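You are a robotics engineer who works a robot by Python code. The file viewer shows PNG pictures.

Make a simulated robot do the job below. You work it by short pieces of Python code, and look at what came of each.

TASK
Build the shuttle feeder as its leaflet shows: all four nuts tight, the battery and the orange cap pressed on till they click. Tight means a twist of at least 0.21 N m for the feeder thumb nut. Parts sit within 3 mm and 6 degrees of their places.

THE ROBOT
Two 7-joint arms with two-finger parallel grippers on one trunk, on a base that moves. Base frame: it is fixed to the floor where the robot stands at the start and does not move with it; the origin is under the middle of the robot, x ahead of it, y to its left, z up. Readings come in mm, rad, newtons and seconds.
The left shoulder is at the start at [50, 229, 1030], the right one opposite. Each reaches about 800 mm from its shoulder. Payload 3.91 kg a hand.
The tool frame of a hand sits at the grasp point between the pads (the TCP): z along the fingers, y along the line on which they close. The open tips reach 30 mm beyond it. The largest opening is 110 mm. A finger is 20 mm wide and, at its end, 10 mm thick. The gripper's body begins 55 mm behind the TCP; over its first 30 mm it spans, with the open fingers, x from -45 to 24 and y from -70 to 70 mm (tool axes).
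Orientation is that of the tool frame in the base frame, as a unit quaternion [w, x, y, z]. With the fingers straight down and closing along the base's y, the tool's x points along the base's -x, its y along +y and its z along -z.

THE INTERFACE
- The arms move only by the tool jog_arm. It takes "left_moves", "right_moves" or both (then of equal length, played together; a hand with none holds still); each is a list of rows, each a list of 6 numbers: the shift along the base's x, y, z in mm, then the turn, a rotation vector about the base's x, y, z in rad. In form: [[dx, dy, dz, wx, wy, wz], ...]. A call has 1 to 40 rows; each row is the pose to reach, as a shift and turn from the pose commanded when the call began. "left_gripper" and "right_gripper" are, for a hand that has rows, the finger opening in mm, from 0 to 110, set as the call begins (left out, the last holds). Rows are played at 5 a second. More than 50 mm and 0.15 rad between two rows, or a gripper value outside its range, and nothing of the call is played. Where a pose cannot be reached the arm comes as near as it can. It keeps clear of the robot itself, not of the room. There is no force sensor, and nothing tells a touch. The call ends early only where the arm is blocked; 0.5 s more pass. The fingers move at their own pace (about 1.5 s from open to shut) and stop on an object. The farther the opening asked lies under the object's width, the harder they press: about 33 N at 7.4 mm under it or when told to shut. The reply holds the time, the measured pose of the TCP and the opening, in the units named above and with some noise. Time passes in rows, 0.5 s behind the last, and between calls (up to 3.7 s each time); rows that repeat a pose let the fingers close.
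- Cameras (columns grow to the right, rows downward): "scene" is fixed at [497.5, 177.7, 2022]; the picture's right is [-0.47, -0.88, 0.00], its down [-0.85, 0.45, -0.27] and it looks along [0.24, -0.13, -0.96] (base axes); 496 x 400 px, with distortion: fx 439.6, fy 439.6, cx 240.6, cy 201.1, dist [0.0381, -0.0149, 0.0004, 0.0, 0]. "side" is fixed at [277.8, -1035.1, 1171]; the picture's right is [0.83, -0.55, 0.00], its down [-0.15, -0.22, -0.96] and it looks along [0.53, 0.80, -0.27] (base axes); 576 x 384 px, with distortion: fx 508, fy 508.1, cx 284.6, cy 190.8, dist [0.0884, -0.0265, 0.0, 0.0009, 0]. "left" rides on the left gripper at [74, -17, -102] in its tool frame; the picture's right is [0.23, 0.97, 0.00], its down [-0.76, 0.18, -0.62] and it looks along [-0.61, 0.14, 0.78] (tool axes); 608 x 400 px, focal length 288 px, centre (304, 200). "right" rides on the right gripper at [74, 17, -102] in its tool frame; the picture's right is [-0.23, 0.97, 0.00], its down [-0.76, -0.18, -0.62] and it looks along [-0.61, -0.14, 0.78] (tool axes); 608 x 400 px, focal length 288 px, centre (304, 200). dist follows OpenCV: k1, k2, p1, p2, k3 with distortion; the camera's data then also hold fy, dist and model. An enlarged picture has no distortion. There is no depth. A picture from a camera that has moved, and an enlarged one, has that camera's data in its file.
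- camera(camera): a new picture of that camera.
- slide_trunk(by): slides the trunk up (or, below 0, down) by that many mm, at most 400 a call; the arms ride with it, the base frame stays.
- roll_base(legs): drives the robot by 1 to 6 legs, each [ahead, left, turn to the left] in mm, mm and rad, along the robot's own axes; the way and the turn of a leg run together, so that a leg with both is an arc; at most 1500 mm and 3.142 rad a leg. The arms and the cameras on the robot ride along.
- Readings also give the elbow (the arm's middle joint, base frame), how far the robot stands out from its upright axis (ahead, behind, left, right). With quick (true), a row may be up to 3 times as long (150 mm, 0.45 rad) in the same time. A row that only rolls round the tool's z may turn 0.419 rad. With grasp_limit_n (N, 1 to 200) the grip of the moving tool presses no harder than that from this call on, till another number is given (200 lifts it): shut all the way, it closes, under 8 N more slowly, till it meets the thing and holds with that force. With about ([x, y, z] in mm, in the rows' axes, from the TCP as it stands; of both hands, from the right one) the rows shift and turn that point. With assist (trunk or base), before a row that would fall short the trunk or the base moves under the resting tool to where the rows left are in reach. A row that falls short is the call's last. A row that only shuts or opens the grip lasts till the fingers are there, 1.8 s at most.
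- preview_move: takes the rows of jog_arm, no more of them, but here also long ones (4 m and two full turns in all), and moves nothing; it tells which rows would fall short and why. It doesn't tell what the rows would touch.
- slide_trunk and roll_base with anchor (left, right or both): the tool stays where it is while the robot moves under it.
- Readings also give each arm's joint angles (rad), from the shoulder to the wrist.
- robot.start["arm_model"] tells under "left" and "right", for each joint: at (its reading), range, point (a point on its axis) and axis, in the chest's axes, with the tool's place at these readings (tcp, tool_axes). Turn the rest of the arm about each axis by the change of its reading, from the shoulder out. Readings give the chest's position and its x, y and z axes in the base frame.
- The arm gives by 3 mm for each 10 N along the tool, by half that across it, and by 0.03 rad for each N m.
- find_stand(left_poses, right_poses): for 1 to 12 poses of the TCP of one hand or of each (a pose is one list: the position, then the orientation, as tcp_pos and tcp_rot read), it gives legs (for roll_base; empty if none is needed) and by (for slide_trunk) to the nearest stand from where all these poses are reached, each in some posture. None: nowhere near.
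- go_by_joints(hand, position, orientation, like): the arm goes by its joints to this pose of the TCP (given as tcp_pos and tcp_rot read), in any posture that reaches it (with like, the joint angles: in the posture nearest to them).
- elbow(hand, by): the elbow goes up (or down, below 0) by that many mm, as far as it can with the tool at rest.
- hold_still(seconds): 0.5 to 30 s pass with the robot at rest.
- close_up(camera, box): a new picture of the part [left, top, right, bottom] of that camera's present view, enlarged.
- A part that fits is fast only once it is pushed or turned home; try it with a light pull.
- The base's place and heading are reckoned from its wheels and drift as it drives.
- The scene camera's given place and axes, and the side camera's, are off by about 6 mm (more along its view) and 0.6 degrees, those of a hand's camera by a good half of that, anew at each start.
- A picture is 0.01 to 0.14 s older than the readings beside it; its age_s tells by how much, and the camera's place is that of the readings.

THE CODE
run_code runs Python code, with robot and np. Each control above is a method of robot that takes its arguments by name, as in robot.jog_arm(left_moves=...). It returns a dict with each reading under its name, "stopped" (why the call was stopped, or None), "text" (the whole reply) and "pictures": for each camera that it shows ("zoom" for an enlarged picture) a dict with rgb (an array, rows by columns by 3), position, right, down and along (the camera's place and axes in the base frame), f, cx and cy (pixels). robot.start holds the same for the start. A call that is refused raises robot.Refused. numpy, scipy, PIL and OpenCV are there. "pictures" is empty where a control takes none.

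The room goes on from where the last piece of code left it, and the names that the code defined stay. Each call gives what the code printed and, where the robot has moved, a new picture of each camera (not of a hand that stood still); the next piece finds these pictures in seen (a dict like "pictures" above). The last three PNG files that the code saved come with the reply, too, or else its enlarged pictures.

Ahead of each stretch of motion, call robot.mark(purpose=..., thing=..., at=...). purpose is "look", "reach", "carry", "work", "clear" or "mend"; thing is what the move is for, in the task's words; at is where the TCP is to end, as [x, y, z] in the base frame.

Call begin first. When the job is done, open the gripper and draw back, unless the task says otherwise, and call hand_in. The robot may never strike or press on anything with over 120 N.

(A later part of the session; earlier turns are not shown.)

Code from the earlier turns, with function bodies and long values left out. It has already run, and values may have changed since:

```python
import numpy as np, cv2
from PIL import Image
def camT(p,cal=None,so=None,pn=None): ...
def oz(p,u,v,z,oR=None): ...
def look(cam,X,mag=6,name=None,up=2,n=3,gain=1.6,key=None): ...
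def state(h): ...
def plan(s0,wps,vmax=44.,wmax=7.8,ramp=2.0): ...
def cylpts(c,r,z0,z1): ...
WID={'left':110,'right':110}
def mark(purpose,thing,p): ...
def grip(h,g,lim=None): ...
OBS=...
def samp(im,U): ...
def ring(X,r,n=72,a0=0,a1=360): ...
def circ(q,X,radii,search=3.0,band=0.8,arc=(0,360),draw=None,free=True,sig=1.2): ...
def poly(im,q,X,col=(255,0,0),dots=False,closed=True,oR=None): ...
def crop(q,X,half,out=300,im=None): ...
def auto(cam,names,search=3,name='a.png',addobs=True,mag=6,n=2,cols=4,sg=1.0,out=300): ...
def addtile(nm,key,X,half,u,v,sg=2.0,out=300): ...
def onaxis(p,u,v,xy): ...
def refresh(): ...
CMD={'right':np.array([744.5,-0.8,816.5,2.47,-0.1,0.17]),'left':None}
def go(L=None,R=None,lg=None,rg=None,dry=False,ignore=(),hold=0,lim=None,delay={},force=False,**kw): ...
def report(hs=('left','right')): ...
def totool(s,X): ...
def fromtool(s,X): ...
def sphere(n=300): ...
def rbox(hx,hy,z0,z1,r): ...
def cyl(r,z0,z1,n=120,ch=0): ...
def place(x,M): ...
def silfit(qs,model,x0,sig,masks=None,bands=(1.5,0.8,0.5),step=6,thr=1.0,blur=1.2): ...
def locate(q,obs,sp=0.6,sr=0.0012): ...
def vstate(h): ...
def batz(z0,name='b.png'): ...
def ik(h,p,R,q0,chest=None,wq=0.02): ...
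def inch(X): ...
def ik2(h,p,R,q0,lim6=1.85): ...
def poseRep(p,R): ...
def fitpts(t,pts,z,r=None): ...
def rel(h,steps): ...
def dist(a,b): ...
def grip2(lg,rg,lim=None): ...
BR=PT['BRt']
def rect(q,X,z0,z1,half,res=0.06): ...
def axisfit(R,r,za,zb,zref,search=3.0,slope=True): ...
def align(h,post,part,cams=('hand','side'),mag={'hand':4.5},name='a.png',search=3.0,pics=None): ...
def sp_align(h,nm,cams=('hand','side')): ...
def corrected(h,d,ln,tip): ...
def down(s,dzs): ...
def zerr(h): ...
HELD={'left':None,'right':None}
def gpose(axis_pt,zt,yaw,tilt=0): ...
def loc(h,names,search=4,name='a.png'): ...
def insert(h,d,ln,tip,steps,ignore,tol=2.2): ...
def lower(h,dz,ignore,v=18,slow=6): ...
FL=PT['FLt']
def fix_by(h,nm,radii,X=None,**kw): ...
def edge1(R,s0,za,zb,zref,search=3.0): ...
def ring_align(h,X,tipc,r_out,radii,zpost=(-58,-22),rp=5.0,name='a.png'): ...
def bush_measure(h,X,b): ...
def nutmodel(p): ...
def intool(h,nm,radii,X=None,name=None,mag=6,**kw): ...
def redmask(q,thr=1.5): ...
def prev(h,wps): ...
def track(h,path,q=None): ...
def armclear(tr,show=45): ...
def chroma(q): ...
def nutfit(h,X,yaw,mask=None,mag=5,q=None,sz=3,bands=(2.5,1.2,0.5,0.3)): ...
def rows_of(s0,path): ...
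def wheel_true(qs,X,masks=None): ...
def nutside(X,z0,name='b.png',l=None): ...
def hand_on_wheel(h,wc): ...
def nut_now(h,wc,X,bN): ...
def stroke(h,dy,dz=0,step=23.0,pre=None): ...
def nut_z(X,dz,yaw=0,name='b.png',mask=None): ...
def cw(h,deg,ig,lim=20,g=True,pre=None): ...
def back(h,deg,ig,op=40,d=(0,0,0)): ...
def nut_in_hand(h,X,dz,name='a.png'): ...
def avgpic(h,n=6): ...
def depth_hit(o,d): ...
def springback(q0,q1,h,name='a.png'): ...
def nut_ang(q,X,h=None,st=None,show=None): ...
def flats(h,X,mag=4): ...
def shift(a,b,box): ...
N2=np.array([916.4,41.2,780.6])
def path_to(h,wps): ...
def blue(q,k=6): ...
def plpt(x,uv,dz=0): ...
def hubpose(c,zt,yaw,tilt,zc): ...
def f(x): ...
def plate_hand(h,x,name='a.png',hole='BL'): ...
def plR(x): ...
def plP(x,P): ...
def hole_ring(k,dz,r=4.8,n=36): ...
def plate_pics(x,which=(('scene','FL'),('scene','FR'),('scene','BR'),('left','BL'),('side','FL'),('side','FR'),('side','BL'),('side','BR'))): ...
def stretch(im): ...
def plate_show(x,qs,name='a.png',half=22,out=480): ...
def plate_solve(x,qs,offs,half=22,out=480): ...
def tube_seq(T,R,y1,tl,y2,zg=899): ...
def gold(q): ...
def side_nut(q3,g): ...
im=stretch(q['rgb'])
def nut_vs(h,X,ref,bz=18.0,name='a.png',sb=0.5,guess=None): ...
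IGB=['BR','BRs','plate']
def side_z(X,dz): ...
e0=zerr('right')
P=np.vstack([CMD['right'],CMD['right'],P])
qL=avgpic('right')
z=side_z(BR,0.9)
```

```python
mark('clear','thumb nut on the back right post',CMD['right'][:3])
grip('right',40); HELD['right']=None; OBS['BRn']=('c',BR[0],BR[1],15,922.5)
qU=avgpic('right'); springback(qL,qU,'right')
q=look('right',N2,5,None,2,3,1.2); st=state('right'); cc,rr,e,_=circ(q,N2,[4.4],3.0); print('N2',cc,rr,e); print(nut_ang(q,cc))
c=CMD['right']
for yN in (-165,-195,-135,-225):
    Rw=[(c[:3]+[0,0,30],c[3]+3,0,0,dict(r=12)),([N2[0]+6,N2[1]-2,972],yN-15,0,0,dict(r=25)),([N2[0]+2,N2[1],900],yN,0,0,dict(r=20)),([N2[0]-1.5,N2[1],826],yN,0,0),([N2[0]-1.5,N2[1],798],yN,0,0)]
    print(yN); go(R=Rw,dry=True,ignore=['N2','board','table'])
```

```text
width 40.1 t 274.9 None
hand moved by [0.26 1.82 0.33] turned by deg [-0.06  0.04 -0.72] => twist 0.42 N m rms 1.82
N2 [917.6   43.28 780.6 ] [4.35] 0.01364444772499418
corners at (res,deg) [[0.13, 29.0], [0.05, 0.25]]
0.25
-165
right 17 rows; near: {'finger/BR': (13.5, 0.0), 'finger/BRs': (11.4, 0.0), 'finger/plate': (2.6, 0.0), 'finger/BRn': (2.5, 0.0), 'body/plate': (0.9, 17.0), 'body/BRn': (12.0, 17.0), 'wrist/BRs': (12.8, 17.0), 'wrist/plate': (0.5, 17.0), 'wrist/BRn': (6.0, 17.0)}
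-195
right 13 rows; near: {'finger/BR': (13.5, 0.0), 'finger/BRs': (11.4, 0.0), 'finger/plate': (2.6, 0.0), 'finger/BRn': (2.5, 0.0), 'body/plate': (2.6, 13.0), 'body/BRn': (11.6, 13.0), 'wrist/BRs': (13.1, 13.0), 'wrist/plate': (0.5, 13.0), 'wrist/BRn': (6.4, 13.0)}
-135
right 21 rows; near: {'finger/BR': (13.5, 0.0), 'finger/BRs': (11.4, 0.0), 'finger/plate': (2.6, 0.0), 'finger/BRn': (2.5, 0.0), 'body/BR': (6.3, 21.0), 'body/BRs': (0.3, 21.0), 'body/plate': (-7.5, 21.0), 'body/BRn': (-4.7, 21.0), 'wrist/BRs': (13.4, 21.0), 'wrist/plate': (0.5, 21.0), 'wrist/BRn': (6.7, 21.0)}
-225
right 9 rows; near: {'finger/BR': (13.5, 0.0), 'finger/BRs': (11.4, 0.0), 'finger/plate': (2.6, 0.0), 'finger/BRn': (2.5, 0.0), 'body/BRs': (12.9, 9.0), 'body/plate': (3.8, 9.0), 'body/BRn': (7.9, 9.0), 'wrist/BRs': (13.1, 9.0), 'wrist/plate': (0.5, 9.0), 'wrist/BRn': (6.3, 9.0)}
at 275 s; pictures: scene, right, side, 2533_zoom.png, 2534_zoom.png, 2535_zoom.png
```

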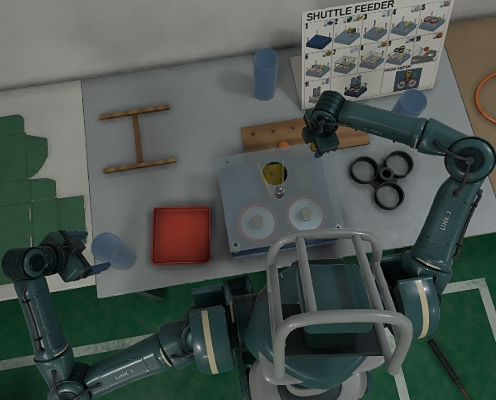

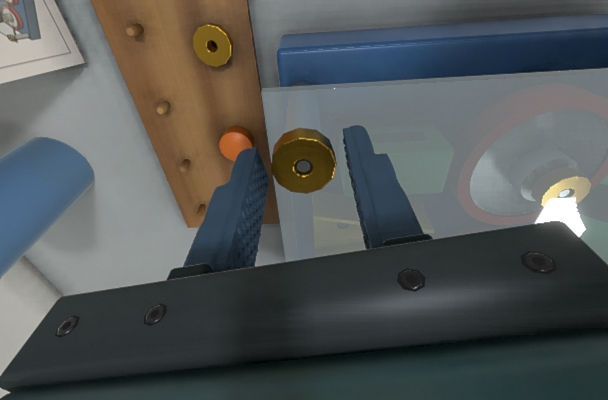

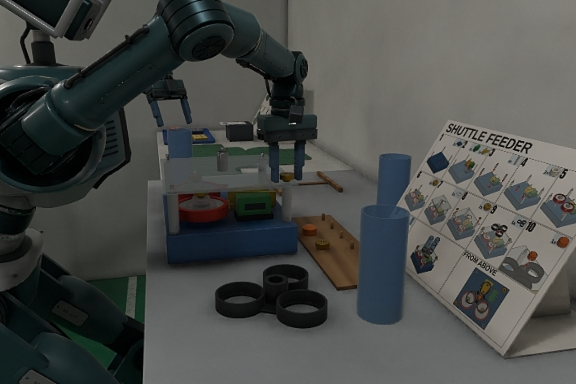

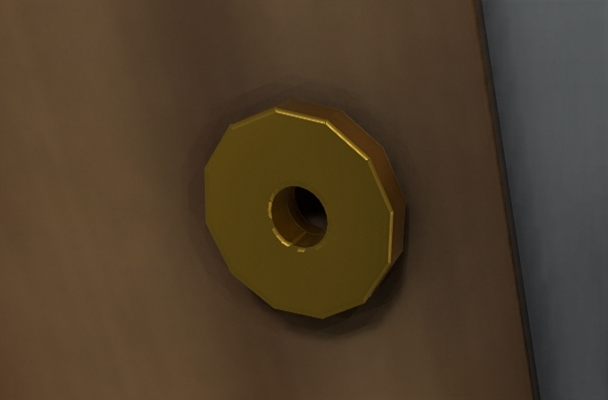

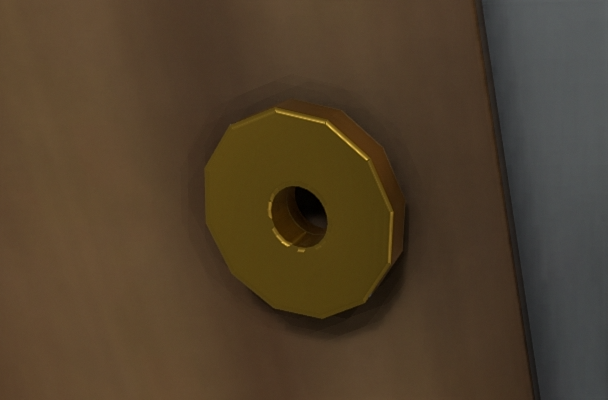

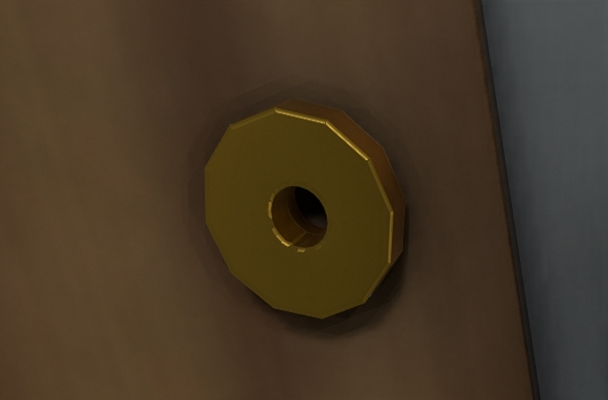

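```python
yN=-165; c=CMD['right']
Rw=[(c[:3]+[0,0,30],c[3]+3,0,0,dict(r=12)),([N2[0]+14,N2[1]-3,975],yN-35,0,0,dict(r=25)),([N2[0]+10,N2[1],900],yN-3,0,0,dict(r=20)),([N2[0]+6,N2[1],826],yN,0,0)]
mark('reach','last thumb nut on the board',[N2[0],N2[1],798.5])
go(R=Rw,dry=True)
go(R=Rw)
x,b,d,ph=flats('right',N2)
st=state('right'); q=look('right',N2,6,None,2,3,1.2); cc,rr,e,_=circ(q,N2,[4.38],3.5); print('hole',cc-N2,rr,e,'hand',st)
q=look('side',N2+[0,0,70],3.5,'a.png',2,3,2.0)
```

```text
right 16 rows; near: {'finger/BR': (13.5, 0.0), 'finger/BRs': (11.4, 0.0), 'finger/plate': (2.6, 0.0), 'finger/BRn': (2.5, 0.0), 'body/plate': (8.4, 16.0)}
right 16 rows; near: {'finger/BR': (13.5, 0.0), 'finger/BRs': (11.4, 0.0), 'finger/plate': (2.6, 0.0), 'finger/BRn': (2.5, 0.0), 'body/plate': (8.4, 16.0)}
right at [ 924.06   41.16  825.86 -165.03   -0.13    0.06] err [ 1.66 -0.04 -0.14 -0.03 -0.13  0.06] tcp err [ 2.38  0.3  -0.36] w 40.1 q [ 1.84  0.44 -2.06  1.34 -1.24  1.28  0.54] elbow [ 713. -154. 1094.]
t 278.6 stopped None chest [ 382.83  191.09 1028.6 ]
right nut [ 915.43   40.64  780.6  -150.54] [(169, 0.044)] tool [-8.57 -1.78 45.24] flats off by -0.5
corners at (res,deg) [[0.03, 29.5], [0.02, 29.5]]
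turn the hand by -0.5 to meet the flats
hole [-0.8  -0.11  0.  ] [4.59] 0.13683778854341813 hand [ 924.06   41.16  825.86 -165.03   -0.13    0.06]
at 279 s; pictures: scene, right, side, a.png
```

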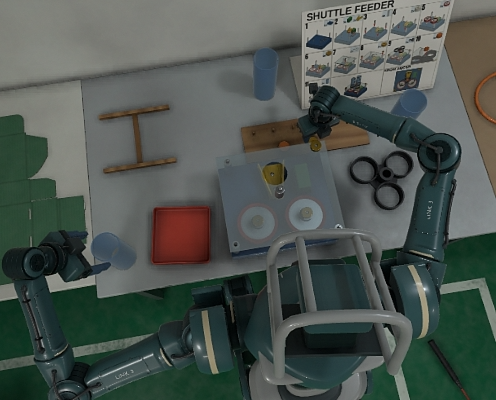

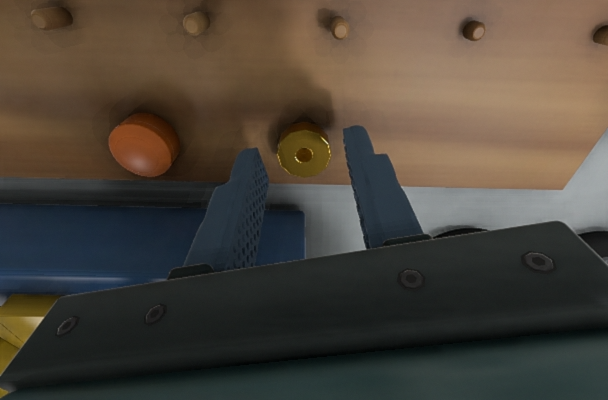

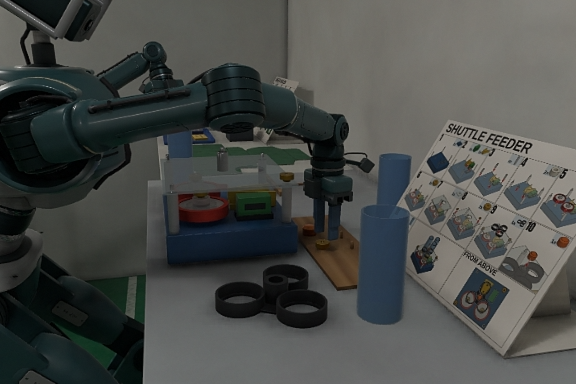

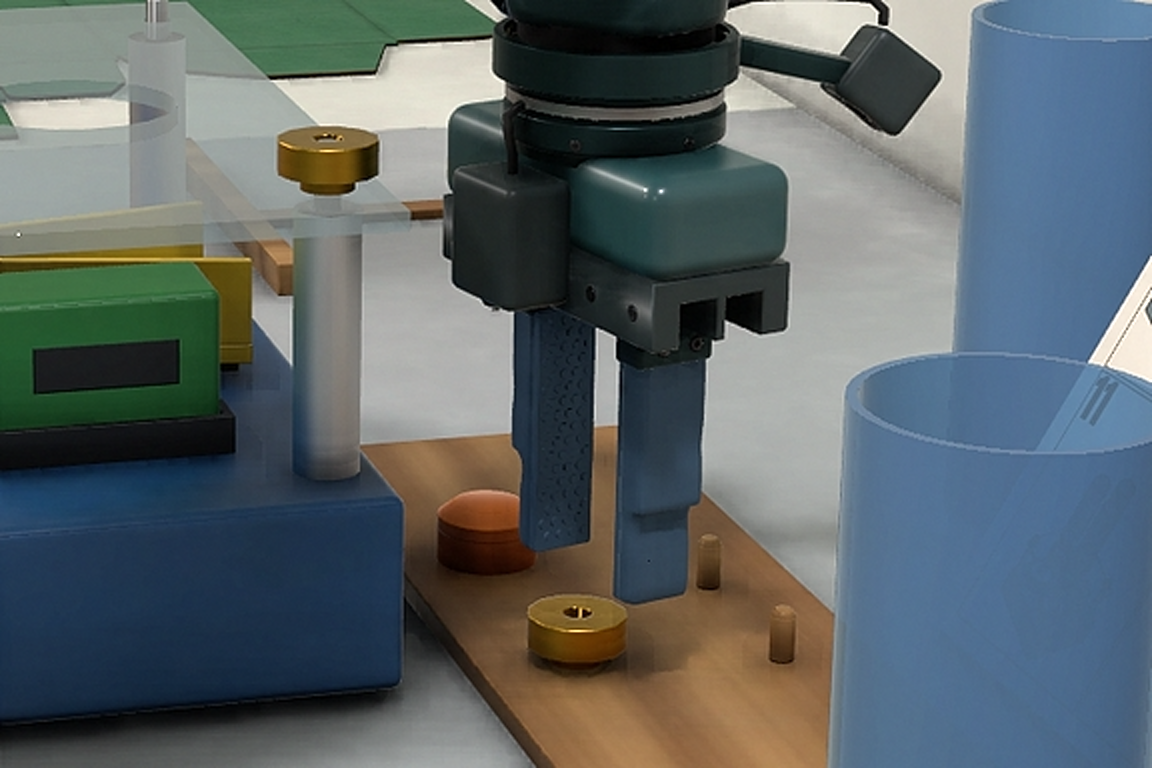

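```python
mark('reach','last thumb nut on the board',[N2[0],N2[1],798.5])
go(R=rel('right',[(-0.5,0,-7),(-2.5,-0.2,-16),(-6,-0.4,-23.5),(-8.3,-0.4,-27.4)]),ignore=['N2','plate'])
grip('right',0,200)
OBS.pop('N2',None); HELD['right']=cylpts([0,0],15,18,33)
st=state('right'); X=fromtool(st,[0,0,18]); q=look('right',X,6,None,2,3,1.2); cc,rr,e,uv=circ(q,X,[4.4],2.0); print('hole in tool',totool(st,cc),rr,e)
c=CMD['right']
for y0 in (70,85,100,115):
    P=[[c[0]+10,c[1],830,-165,0,0],[c[0]+10,c[1],990,-150,0,0],[800,150,1005,-60,0,0],[700,260,1005,30,0,0],[FL[0],FL[1],1000,y0,0,0],[FL[0],FL[1],945,y0,0,0]]+[[FL[0],FL[1],945,y0-k*20,0,0] for k in range(1,18)]
    try: print(y0,robot.preview_move(right_moves=rows_of(c,np.array(P)))['text'][:330])
    except Exception as e: print(e)
```

```text
right 4 rows; near: {'finger/table': (11.1, 4.0), 'finger/board': (3.1, 4.0), 'body/BRn': (11.8, 4.0), 'wrist/BRs': (12.6, 4.0), 'wrist/BRn': (5.5, 4.0)}
right at [ 915.81   40.28  798.54 -165.08   -0.23    0.03] err [ 1.71 -0.52 -0.06 -0.08 -0.23  0.03] tcp err [ 2.53 -0.48  0.04] w 40.1 q [ 1.8   0.45 -2.08  1.39 -1.28  1.22  0.57] elbow [ 714. -157. 1084.]
t 279.6 stopped None chest [ 382.92  191.12 1028.6 ]
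width 28.7 t 280.4 None
hole in tool [ 0.37 -0.52 18.  ] [4.67] 0.11239554972044816
70 every row is in reach
85 every row is in reach
100 every row is in reach
115 right hand would fall short: row 5, 6, 7 (row 5: joint 6, 7 at its end (1 is at the shoulder); short by 9.0 mm and 0.157 rad; another posture of the arm reaches the last pose; with assist the robot looks for a place from which the rows are in reach)
at 280 s; pictures: scene, right, side, 2567_zoom.png, 2568_zoom.png, 2569_zoom.png
```

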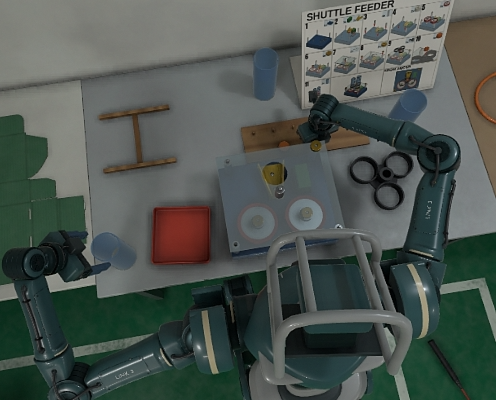

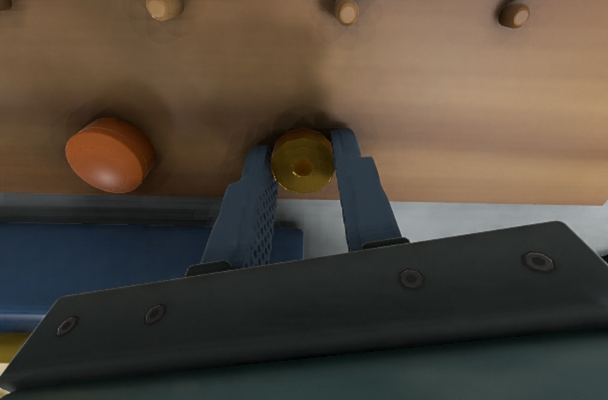

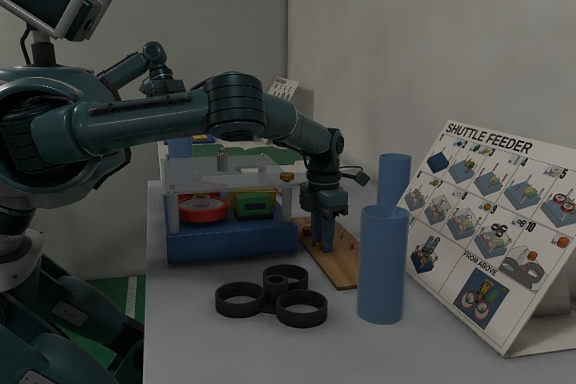

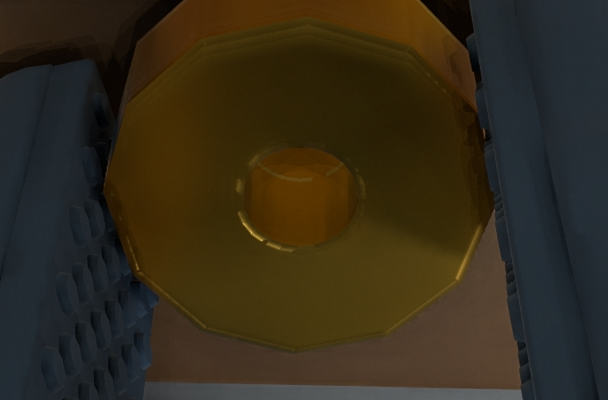

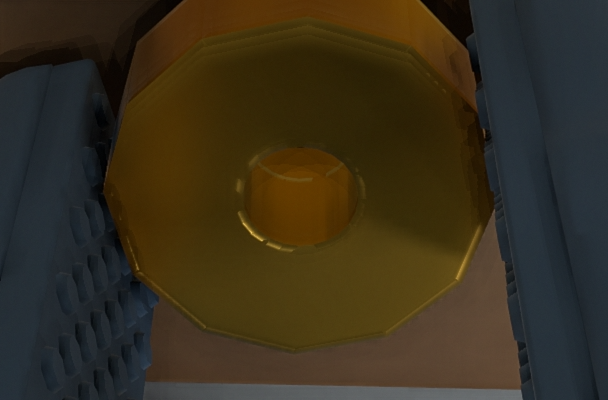

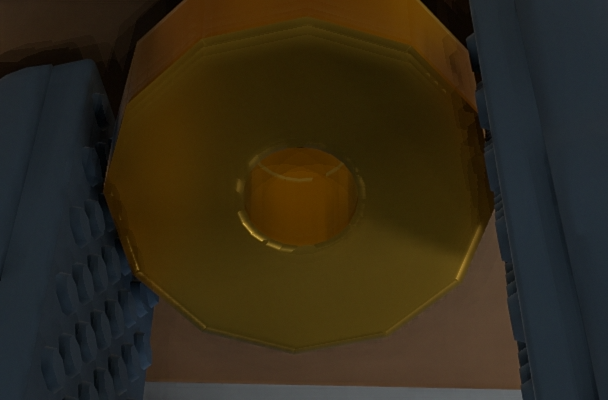

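```python
c=CMD['right']
Rw=[(c[:3]+[9,0,22],-165,0,0,dict(r=8,v=20)),(c[:3]+[14,0,105],-160,0,0,dict(r=30)),([915,55,992],-125,0,0,dict(r=40)),([795,255,998],-20,0,0,dict(r=70)),([FL[0]+15,FL[1]-6,995],70,0,0,dict(r=12)),([FL[0]-1.5,FL[1],982],80,0,0)]
mark('carry','thumb nut to the front left post',[FL[0],FL[1],982])
go(R=Rw,ignore=['board'],dry=True,wmax=8.3)
P=plan(c,Rw,wmax=8.3); print(len(P)); print(P[:8].round(1)); print(armclear(track('right',P)))
```

```text
right 34 rows; near: {'finger/table': (11.1, 0.0), 'body/plate': (0.1, 0.0), 'body/BRn': (11.8, 0.0), 'wrist/BRs': (12.6, 0.0), 'wrist/plate': (1.1, 0.0), 'wrist/BRn': (5.5, 0.0), 'held/table': (8.1, 0.0)}
34
[[ 918.1   40.8  808.4 -165.     0.     0. ]
 [ 923.6   40.8  828.6 -164.5    0.     0. ]
 [ 925.8   40.8  865.8 -162.3    0.     0. ]
 [ 926.4   42.3  907.4 -156.6    0.     0. ]
 [ 923.8   45.5  932.8 -148.5    0.     0. ]
 [ 920.7   48.8  953.4 -140.3    0.     0. ]
 [ 916.8   53.8  971.1 -132.1    0.     0. ]
 [ 911.2   62.1  983.6 -124.     0.     0. ]]
{'BRn': (42, 0)}
at 280 s; pictures: scene, side
```

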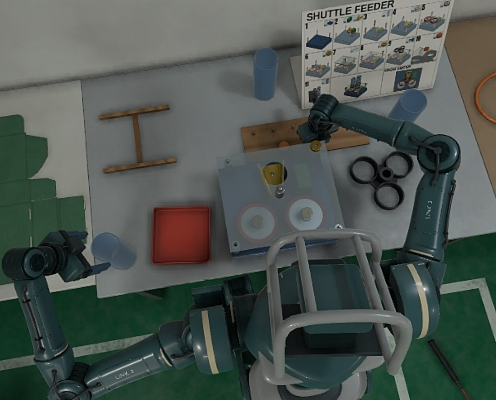

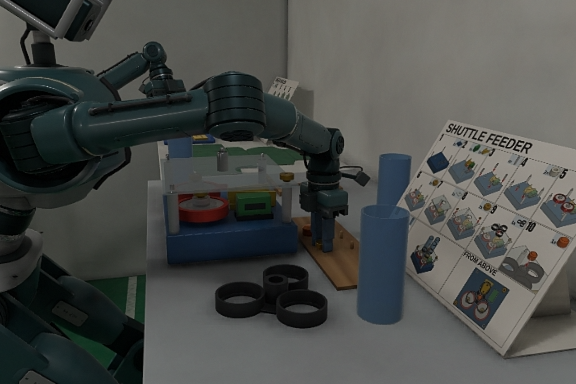

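```python
go(R=Rw,ignore=['board'],wmax=8.3)
q=look('right',FL,6,None,2,4,1.4); im=stretch(q['rgb']); poly(im,q,ring(FL,2.95,18),dots=True); Image.fromarray(im).save('a.png')
q2=look('side',FL+[0,0,10],6,'c.png',2,3,1.6)
```

```text
right 34 rows; near: {'finger/table': (11.1, 0.0), 'body/plate': (0.1, 0.0), 'body/BRn': (11.8, 0.0), 'wrist/BRs': (12.6, 0.0), 'wrist/plate': (1.1, 0.0), 'wrist/BRn': (5.5, 0.0), 'held/table': (8.1, 0.0)}
Traceback (most recent call last):
  File "code151", line 1, in <module>
    go(R=Rw,ignore=['board'],wmax=8.3)
    ~~^^^^^^^^^^^^^^^^^^^^^^^^^^^^^^^^
RuntimeError: not played
at 280 s; pictures: scene, side
```

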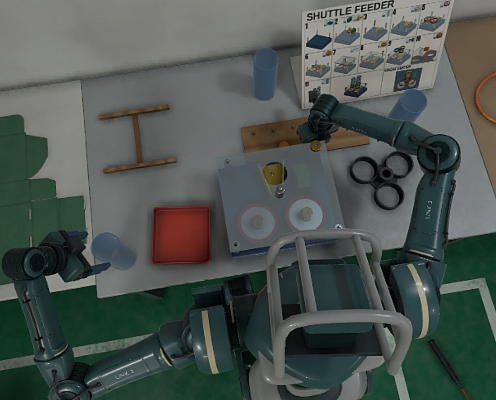

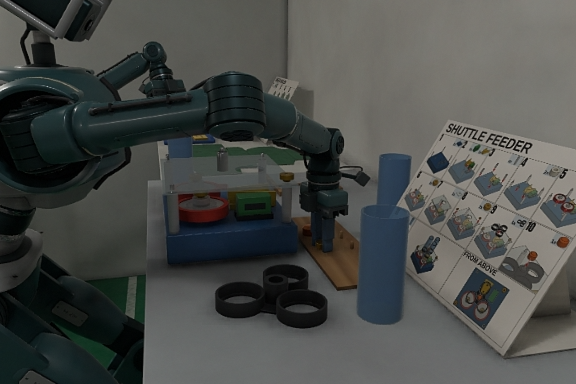

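```python
go(R=Rw,ignore=['board'],wmax=8.3,force=True)
q=look('right',FL,6,None,2,4,1.4); im=stretch(q['rgb']); poly(im,q,ring(FL,2.95,18),dots=True); Image.fromarray(im).save('a.png')
q2=look('side',FL+[0,0,10],6,'c.png',2,3,1.6)
```

```text
right 34 rows; near: {'finger/table': (11.1, 0.0), 'body/plate': (0.1, 0.0), 'body/BRn': (11.8, 0.0), 'wrist/BRs': (12.6, 0.0), 'wrist/plate': (1.1, 0.0), 'wrist/BRn': (5.5, 0.0), 'held/table': (8.1, 0.0)}
right at [622.07 322.16 981.54  80.1    0.09  -0.1 ] err [ 2.08 -0.8  -0.46  0.1   0.09 -0.1 ] tcp err [ 2.68 -0.34 -0.09] w 28.7 q [ 1.89 -0.18 -1.34  1.7  -1.24  1.69 -2.6 ] elbow [ 720.   42. 1127.]
t 287.6 stopped None chest [ 382.52  190.45 1031.5 ]
at 288 s; pictures: scene, right, side, a.png, c.png
```

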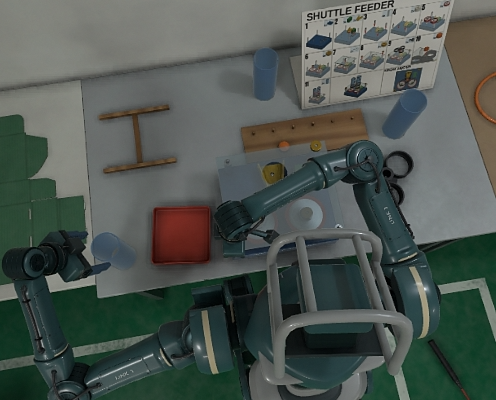

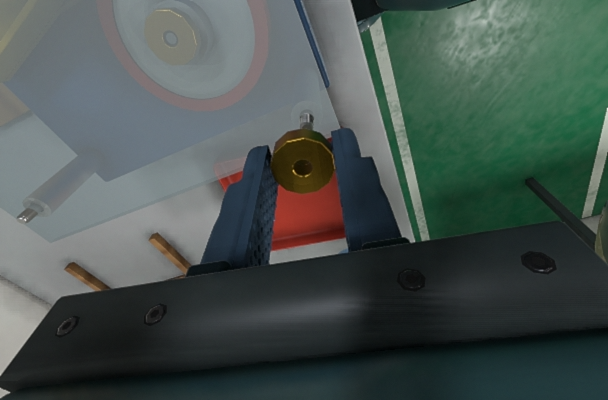

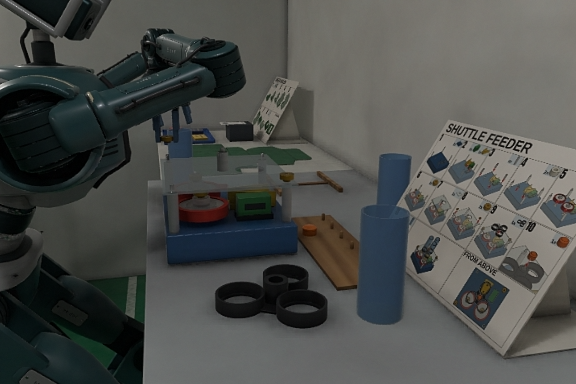

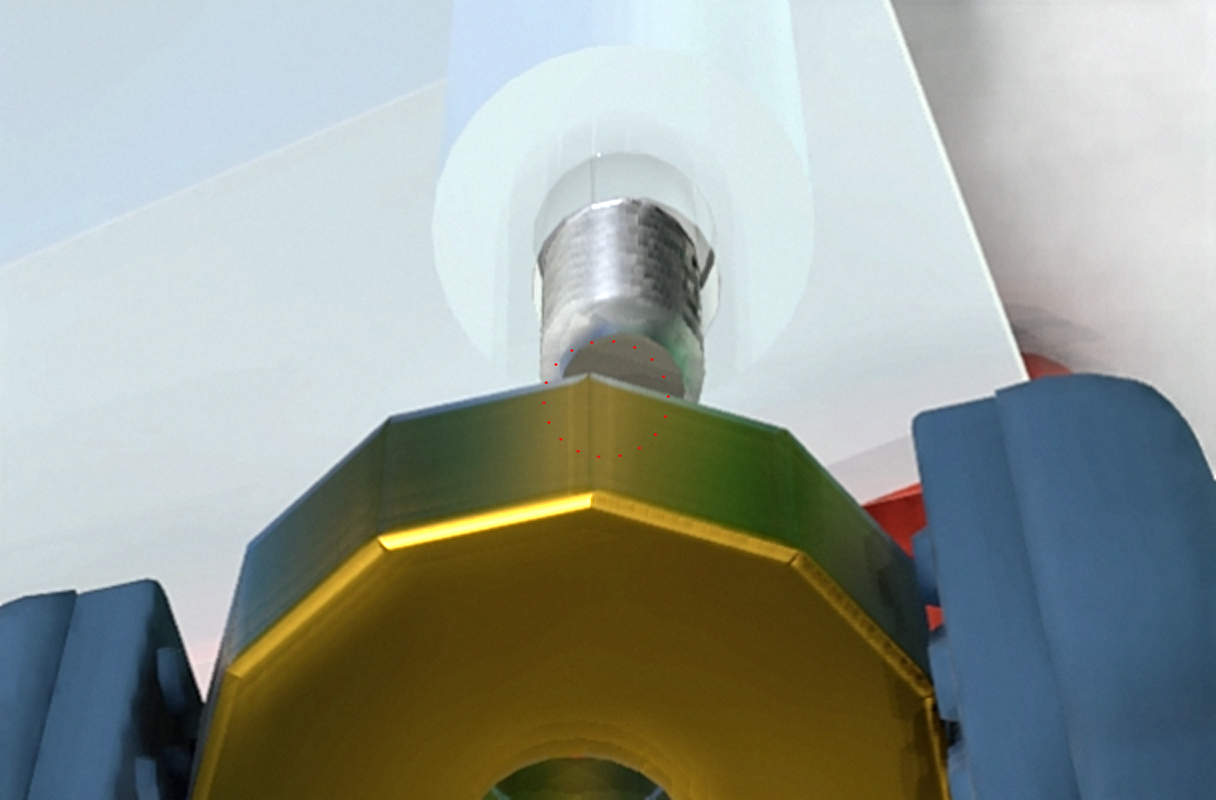

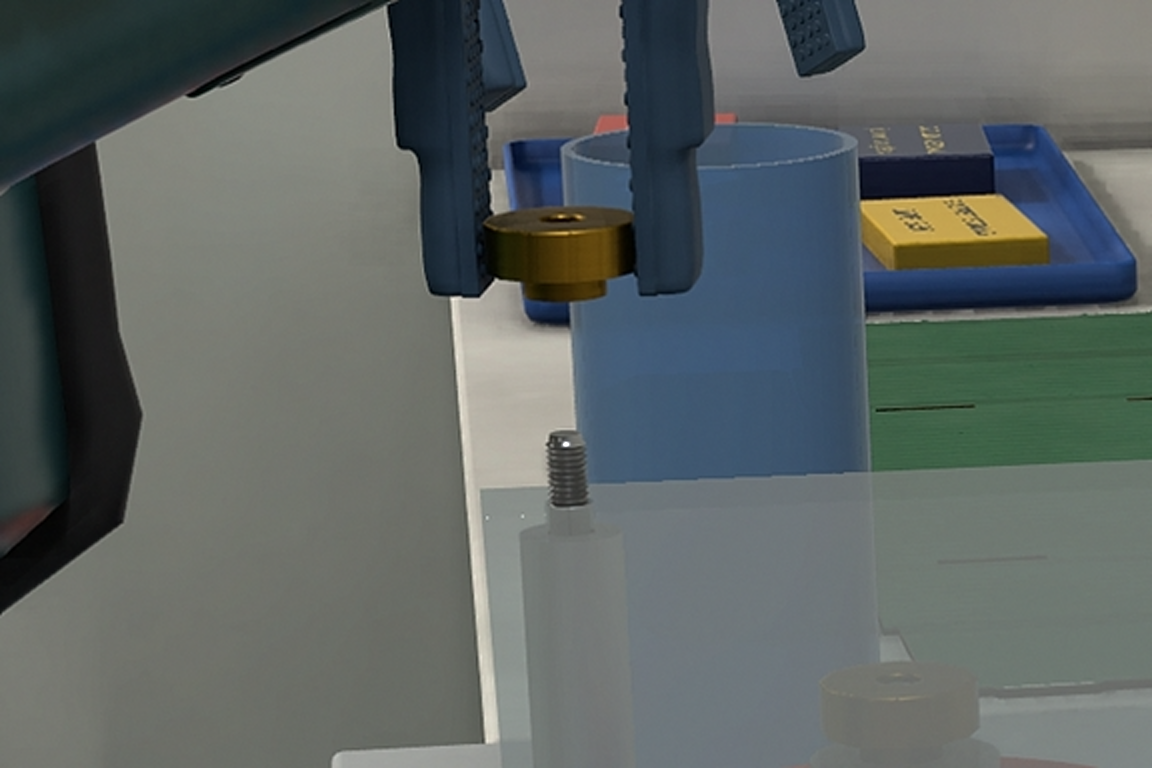

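```python
v=np.degrees(np.arctan2(*(camT(q)[0]-FL)[1::-1])); g0=oz(q,621,394,FL[2])
d,he=nut_vs('right',FL,(FL,2.95,65),guess=g0)
q=look('right',FL-[0,0,20],6,None,2,6,1.4); o=camT(q)[0]
csp,rr,e,_=circ(q,np.r_[FL[:2],901.5]-he,[10],2.0,arc=(v-110,v+110),free=False); k=(901.5-(o[2]+he[2]))/(csp-o)[2]; SFL=o+he+(csp-o)*k; print('spacer top minus post',SFL-FL,e)
im=stretch(q['rgb']); poly(im,q,ring(csp,10,36),dots=True); poly(im,q,ring(FL-he,2.95,18),dots=True); Image.fromarray(im).save('b.png')
```

```text
hole in tool [ 0.49 -0.18 18.  ] [4.37] 0.016
ref [-0.86 -0.04  0.  ] 0.016
boss radius 7.69
side [ 1.48 -1.25 43.01]
nut top minus tip [ 1.4  -1.7  43.07] res [ 0.2 -0.1 -0.4  0.1  0.1] nut in tool [ 0.46 -0.18 18.04] hand err [ 0.69 -0.44  1.13]
spacer top minus post [  0.06   0.52 -20.05] 0.020328744635577323
at 288 s; pictures: a.png, b.png
```

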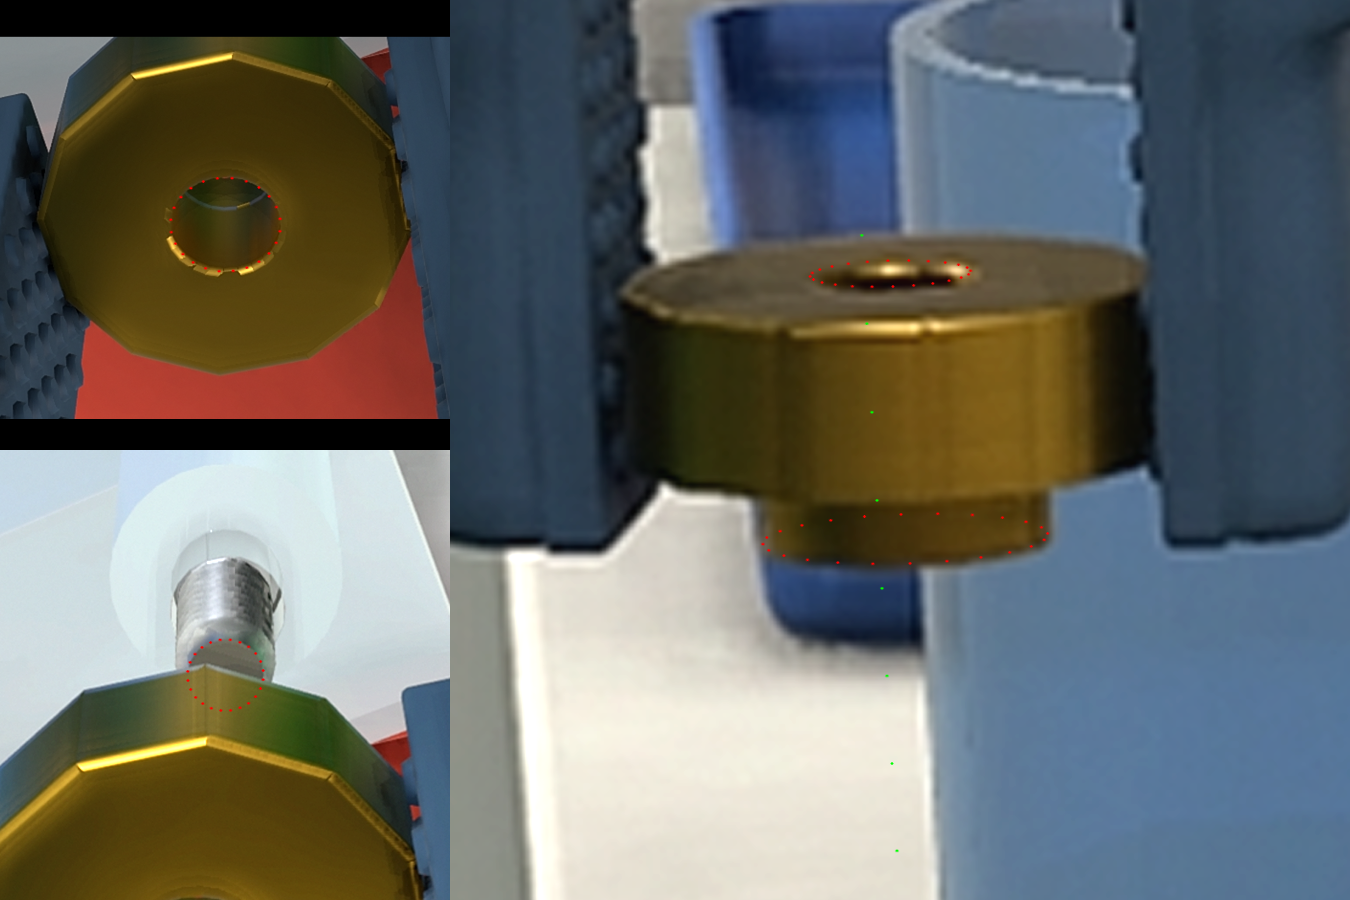

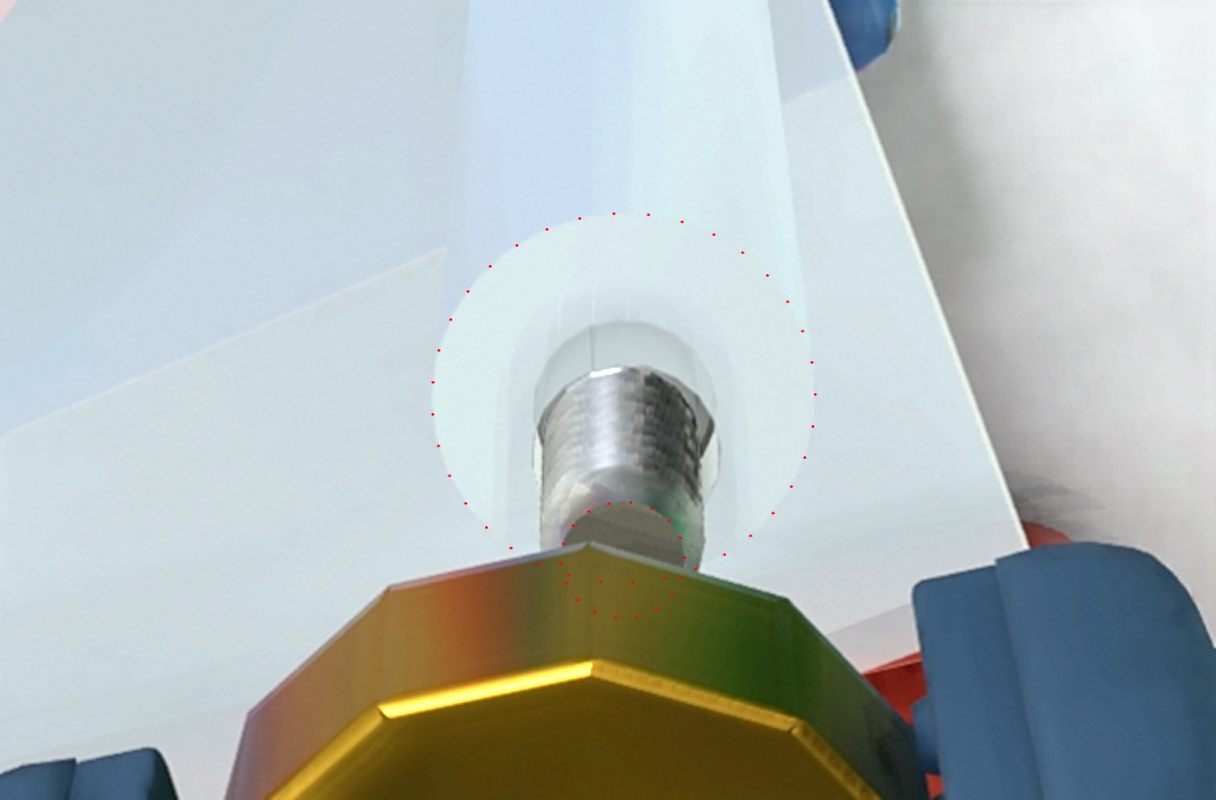

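```python
IGF=['FL','FLs','plate']
mark('carry','thumb nut onto the front left post',[FL[0],FL[1],944])
s=(-1.5,1.8)
go(R=rel('right',[(s[0]*.7,s[1]*.7,-5),(*s,-14),(*s,-22),(*s,-25.7)]),ignore=IGF)
d,he=nut_vs('right',FL,(SFL,10,85))
```

```text
right 4 rows; near: {}
right at [621.94 324.73 957.57  80.07   0.11  -0.14] err [ 3.45 -0.03  1.27  0.07  0.11 -0.14] tcp err [ 1.45 -0.63 -0.19] w 28.7 q [ 1.85 -0.19 -1.39  1.73 -1.28  1.65 -2.58] elbow [ 719.   41. 1116.]
t 288.8 stopped None chest [ 382.61  190.48 1031.4 ]
hole in tool [ 0.49 -0.18 18.  ] [4.37] 0.024
ref [0.78 1.19 0.  ] 0.019
boss radius 7.59
side [ 0.07  0.09 16.96]
nut top minus tip [ 0.04  0.6  16.85] res [ 0.1 -0.1 -0.2  0.1  0. ] nut in tool [ 0.48 -0.18 18.02] hand err [-0.55 -0.69 -1.15]
at 289 s; pictures: scene, right, side, a.png
```

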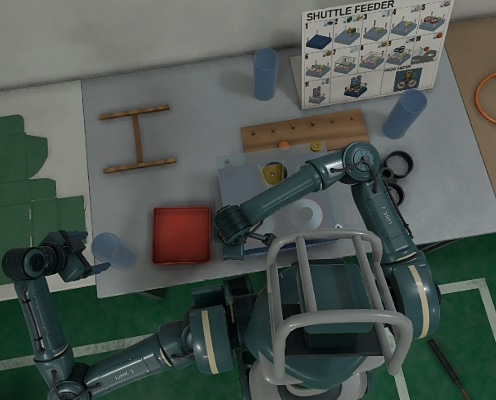

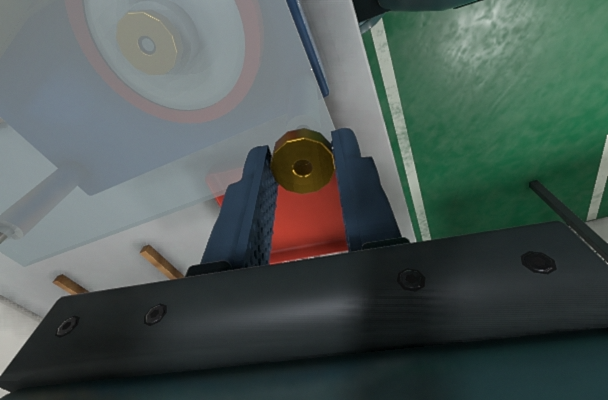

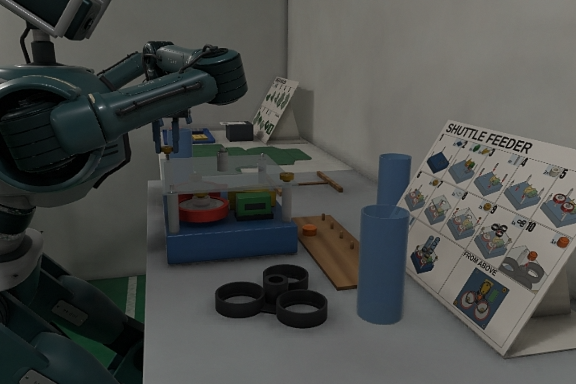

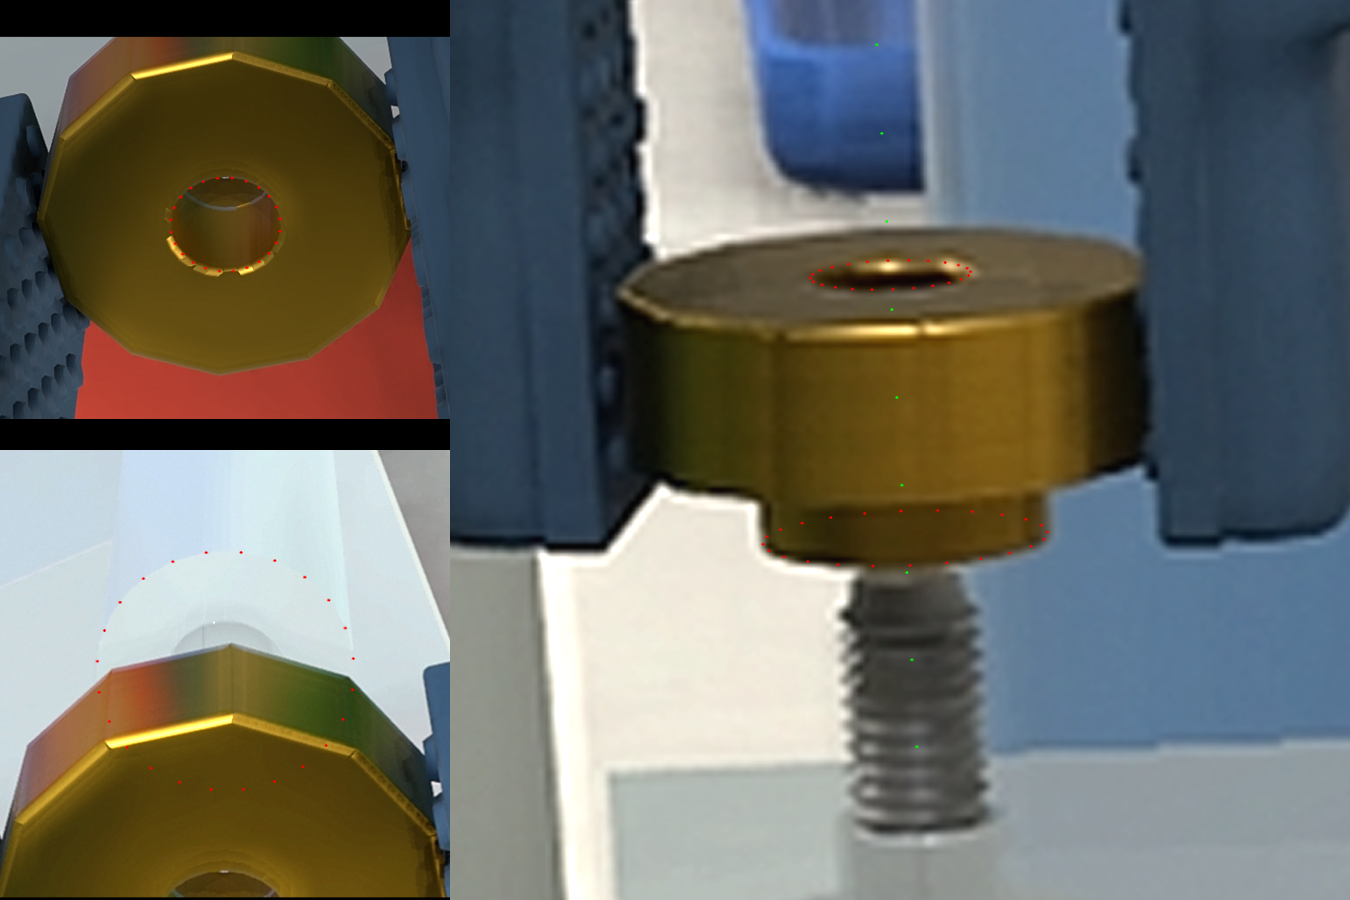

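```python
e0=zerr('right'); s=(0.0,-0.6)
go(R=rel('right',[(*s,-0.3),(*s,-1.3),(*s,-3.6),(*s,-5.6)]),ignore=IGF); print('held up',zerr('right')-e0)
z=side_z(FL,12.2)
if z<12.2:
    go(R=rel('right',[(0,0,-2.5),(0,0,-5),(0,0,-(z-6.0+1.6))]),ignore=IGF); print('held up',zerr('right')-e0)
    z=side_z(FL,6.0)
    xx,b,d,ph0=flats('right',FL+[0,0,z])
nutside(FL,0);
```

```text
right 4 rows; near: {}
right at [621.86 325.37 952.14  80.07   0.06  -0.24] err [ 3.37  1.22  1.44  0.07  0.06 -0.24] tcp err [1.79 0.82 0.72] w 28.7 q [ 1.84 -0.19 -1.4   1.74 -1.29  1.64 -2.58] elbow [ 723.   37. 1114.]
t 289.8 stopped None chest [ 382.61  190.48 1031.4 ]
held up 0.5357036003107396
boss radius 7.67
nut top minus tip (side) [-0.11  0.   11.23]
right 3 rows; near: {}
right at [620.93 324.02 946.05  80.02   0.1   -0.11] err [ 2.44 -0.13  2.18  0.02  0.1  -0.11] tcp err [1.95 0.04 2.24] w 28.7 q [ 1.83 -0.19 -1.41  1.75 -1.3   1.63 -2.57] elbow [ 722.   40. 1111.]
t 290.6 stopped None chest [ 382.55  190.36 1031.5 ]
held up 1.6664498717992728
boss radius 7.67
nut top minus tip (side) [-0.11  0.    5.69]
right nut [621.62 324.54 926.33  94.69] [(177, 0.045)] tool [-0.6  -0.56 19.72] flats off by -0.3
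corners at (res,deg) [[0.03, 4.75], [0.04, 4.25]]
turn the hand by -0.3 to meet the flats
at 291 s; pictures: scene, right, side, b.png
```

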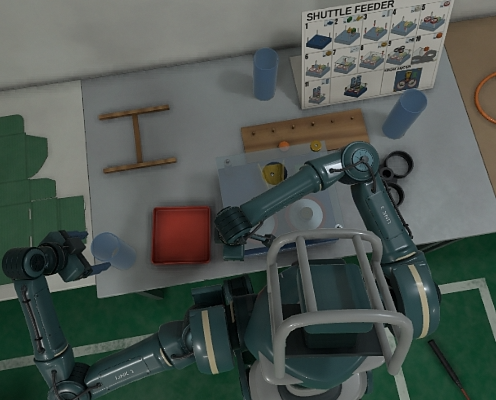

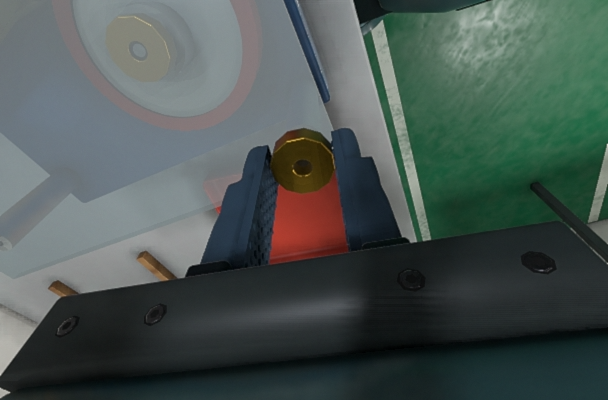

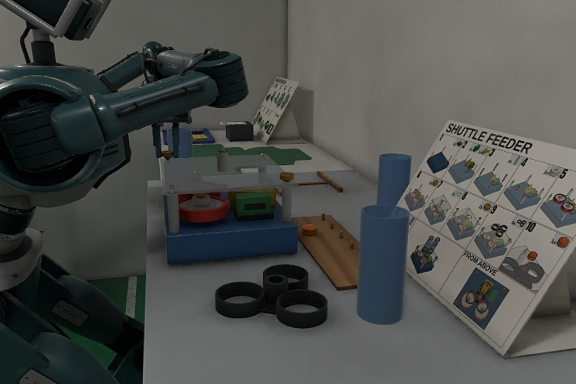

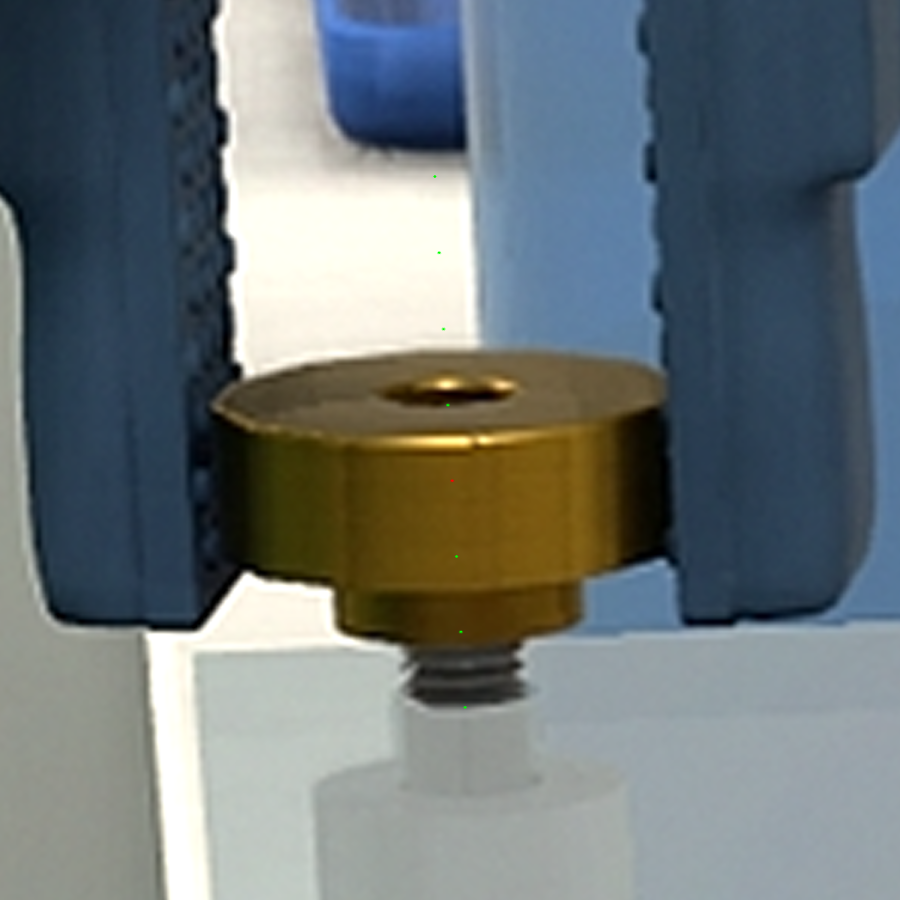

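```python
mark('work','thumb nut on the front left post',[FL[0],FL[1],940])
P=stroke('right',-300,-0.2,step=23.7)
go(R=P,ignore=IGF); print('held up',zerr('right')-e0)
z1=side_z(FL,4.7); nutside(FL,0,'a.png')
if 4.3<z1<5.0:
    back('right',300,IGF,d=(0,0,0.9))
    for i in range(3):
        cw('right',300,IGF,lim=200); back('right',300,IGF)
    z=side_z(FL,1.6)
    xx,b,d,ph=flats('right',FL+[0,0,z])
    nutside(FL,0);
```

```text
right 13 rows; near: {}
right at [ 620.95  323.49  944.12 -220.05    0.14    0.19] err [ 2.46 -0.66  0.45 -0.05  0.14  0.19] tcp err [ 0.72 -0.38  1.04] w 28.7 q [ 2.58 -0.26 -1.92  1.75 -0.52  1.02  2.19] elbow [ 597.   61. 1277.]
t 293.7 stopped None chest [ 383.2   192.48 1030.2 ]
held up 0.20311169401395546
code140:8: RuntimeWarning: invalid value encountered in scalar divide
  uv=pj(q3,P0+s[:,None]*d); p=map_coordinates(G,[uv[:,1],uv[:,0]],order=1); gr=-np.gradient(p); k=np.argmax(gr); m=slice(max(0,k-10),k+11); return (s[m]*np.maximum(gr[m],0)).sum()/np.maximum(gr[m],0).sum()
boss radius nan
nut top minus tip (side) [nan nan nan]
at 294 s; pictures: scene, right, side, a.png
```

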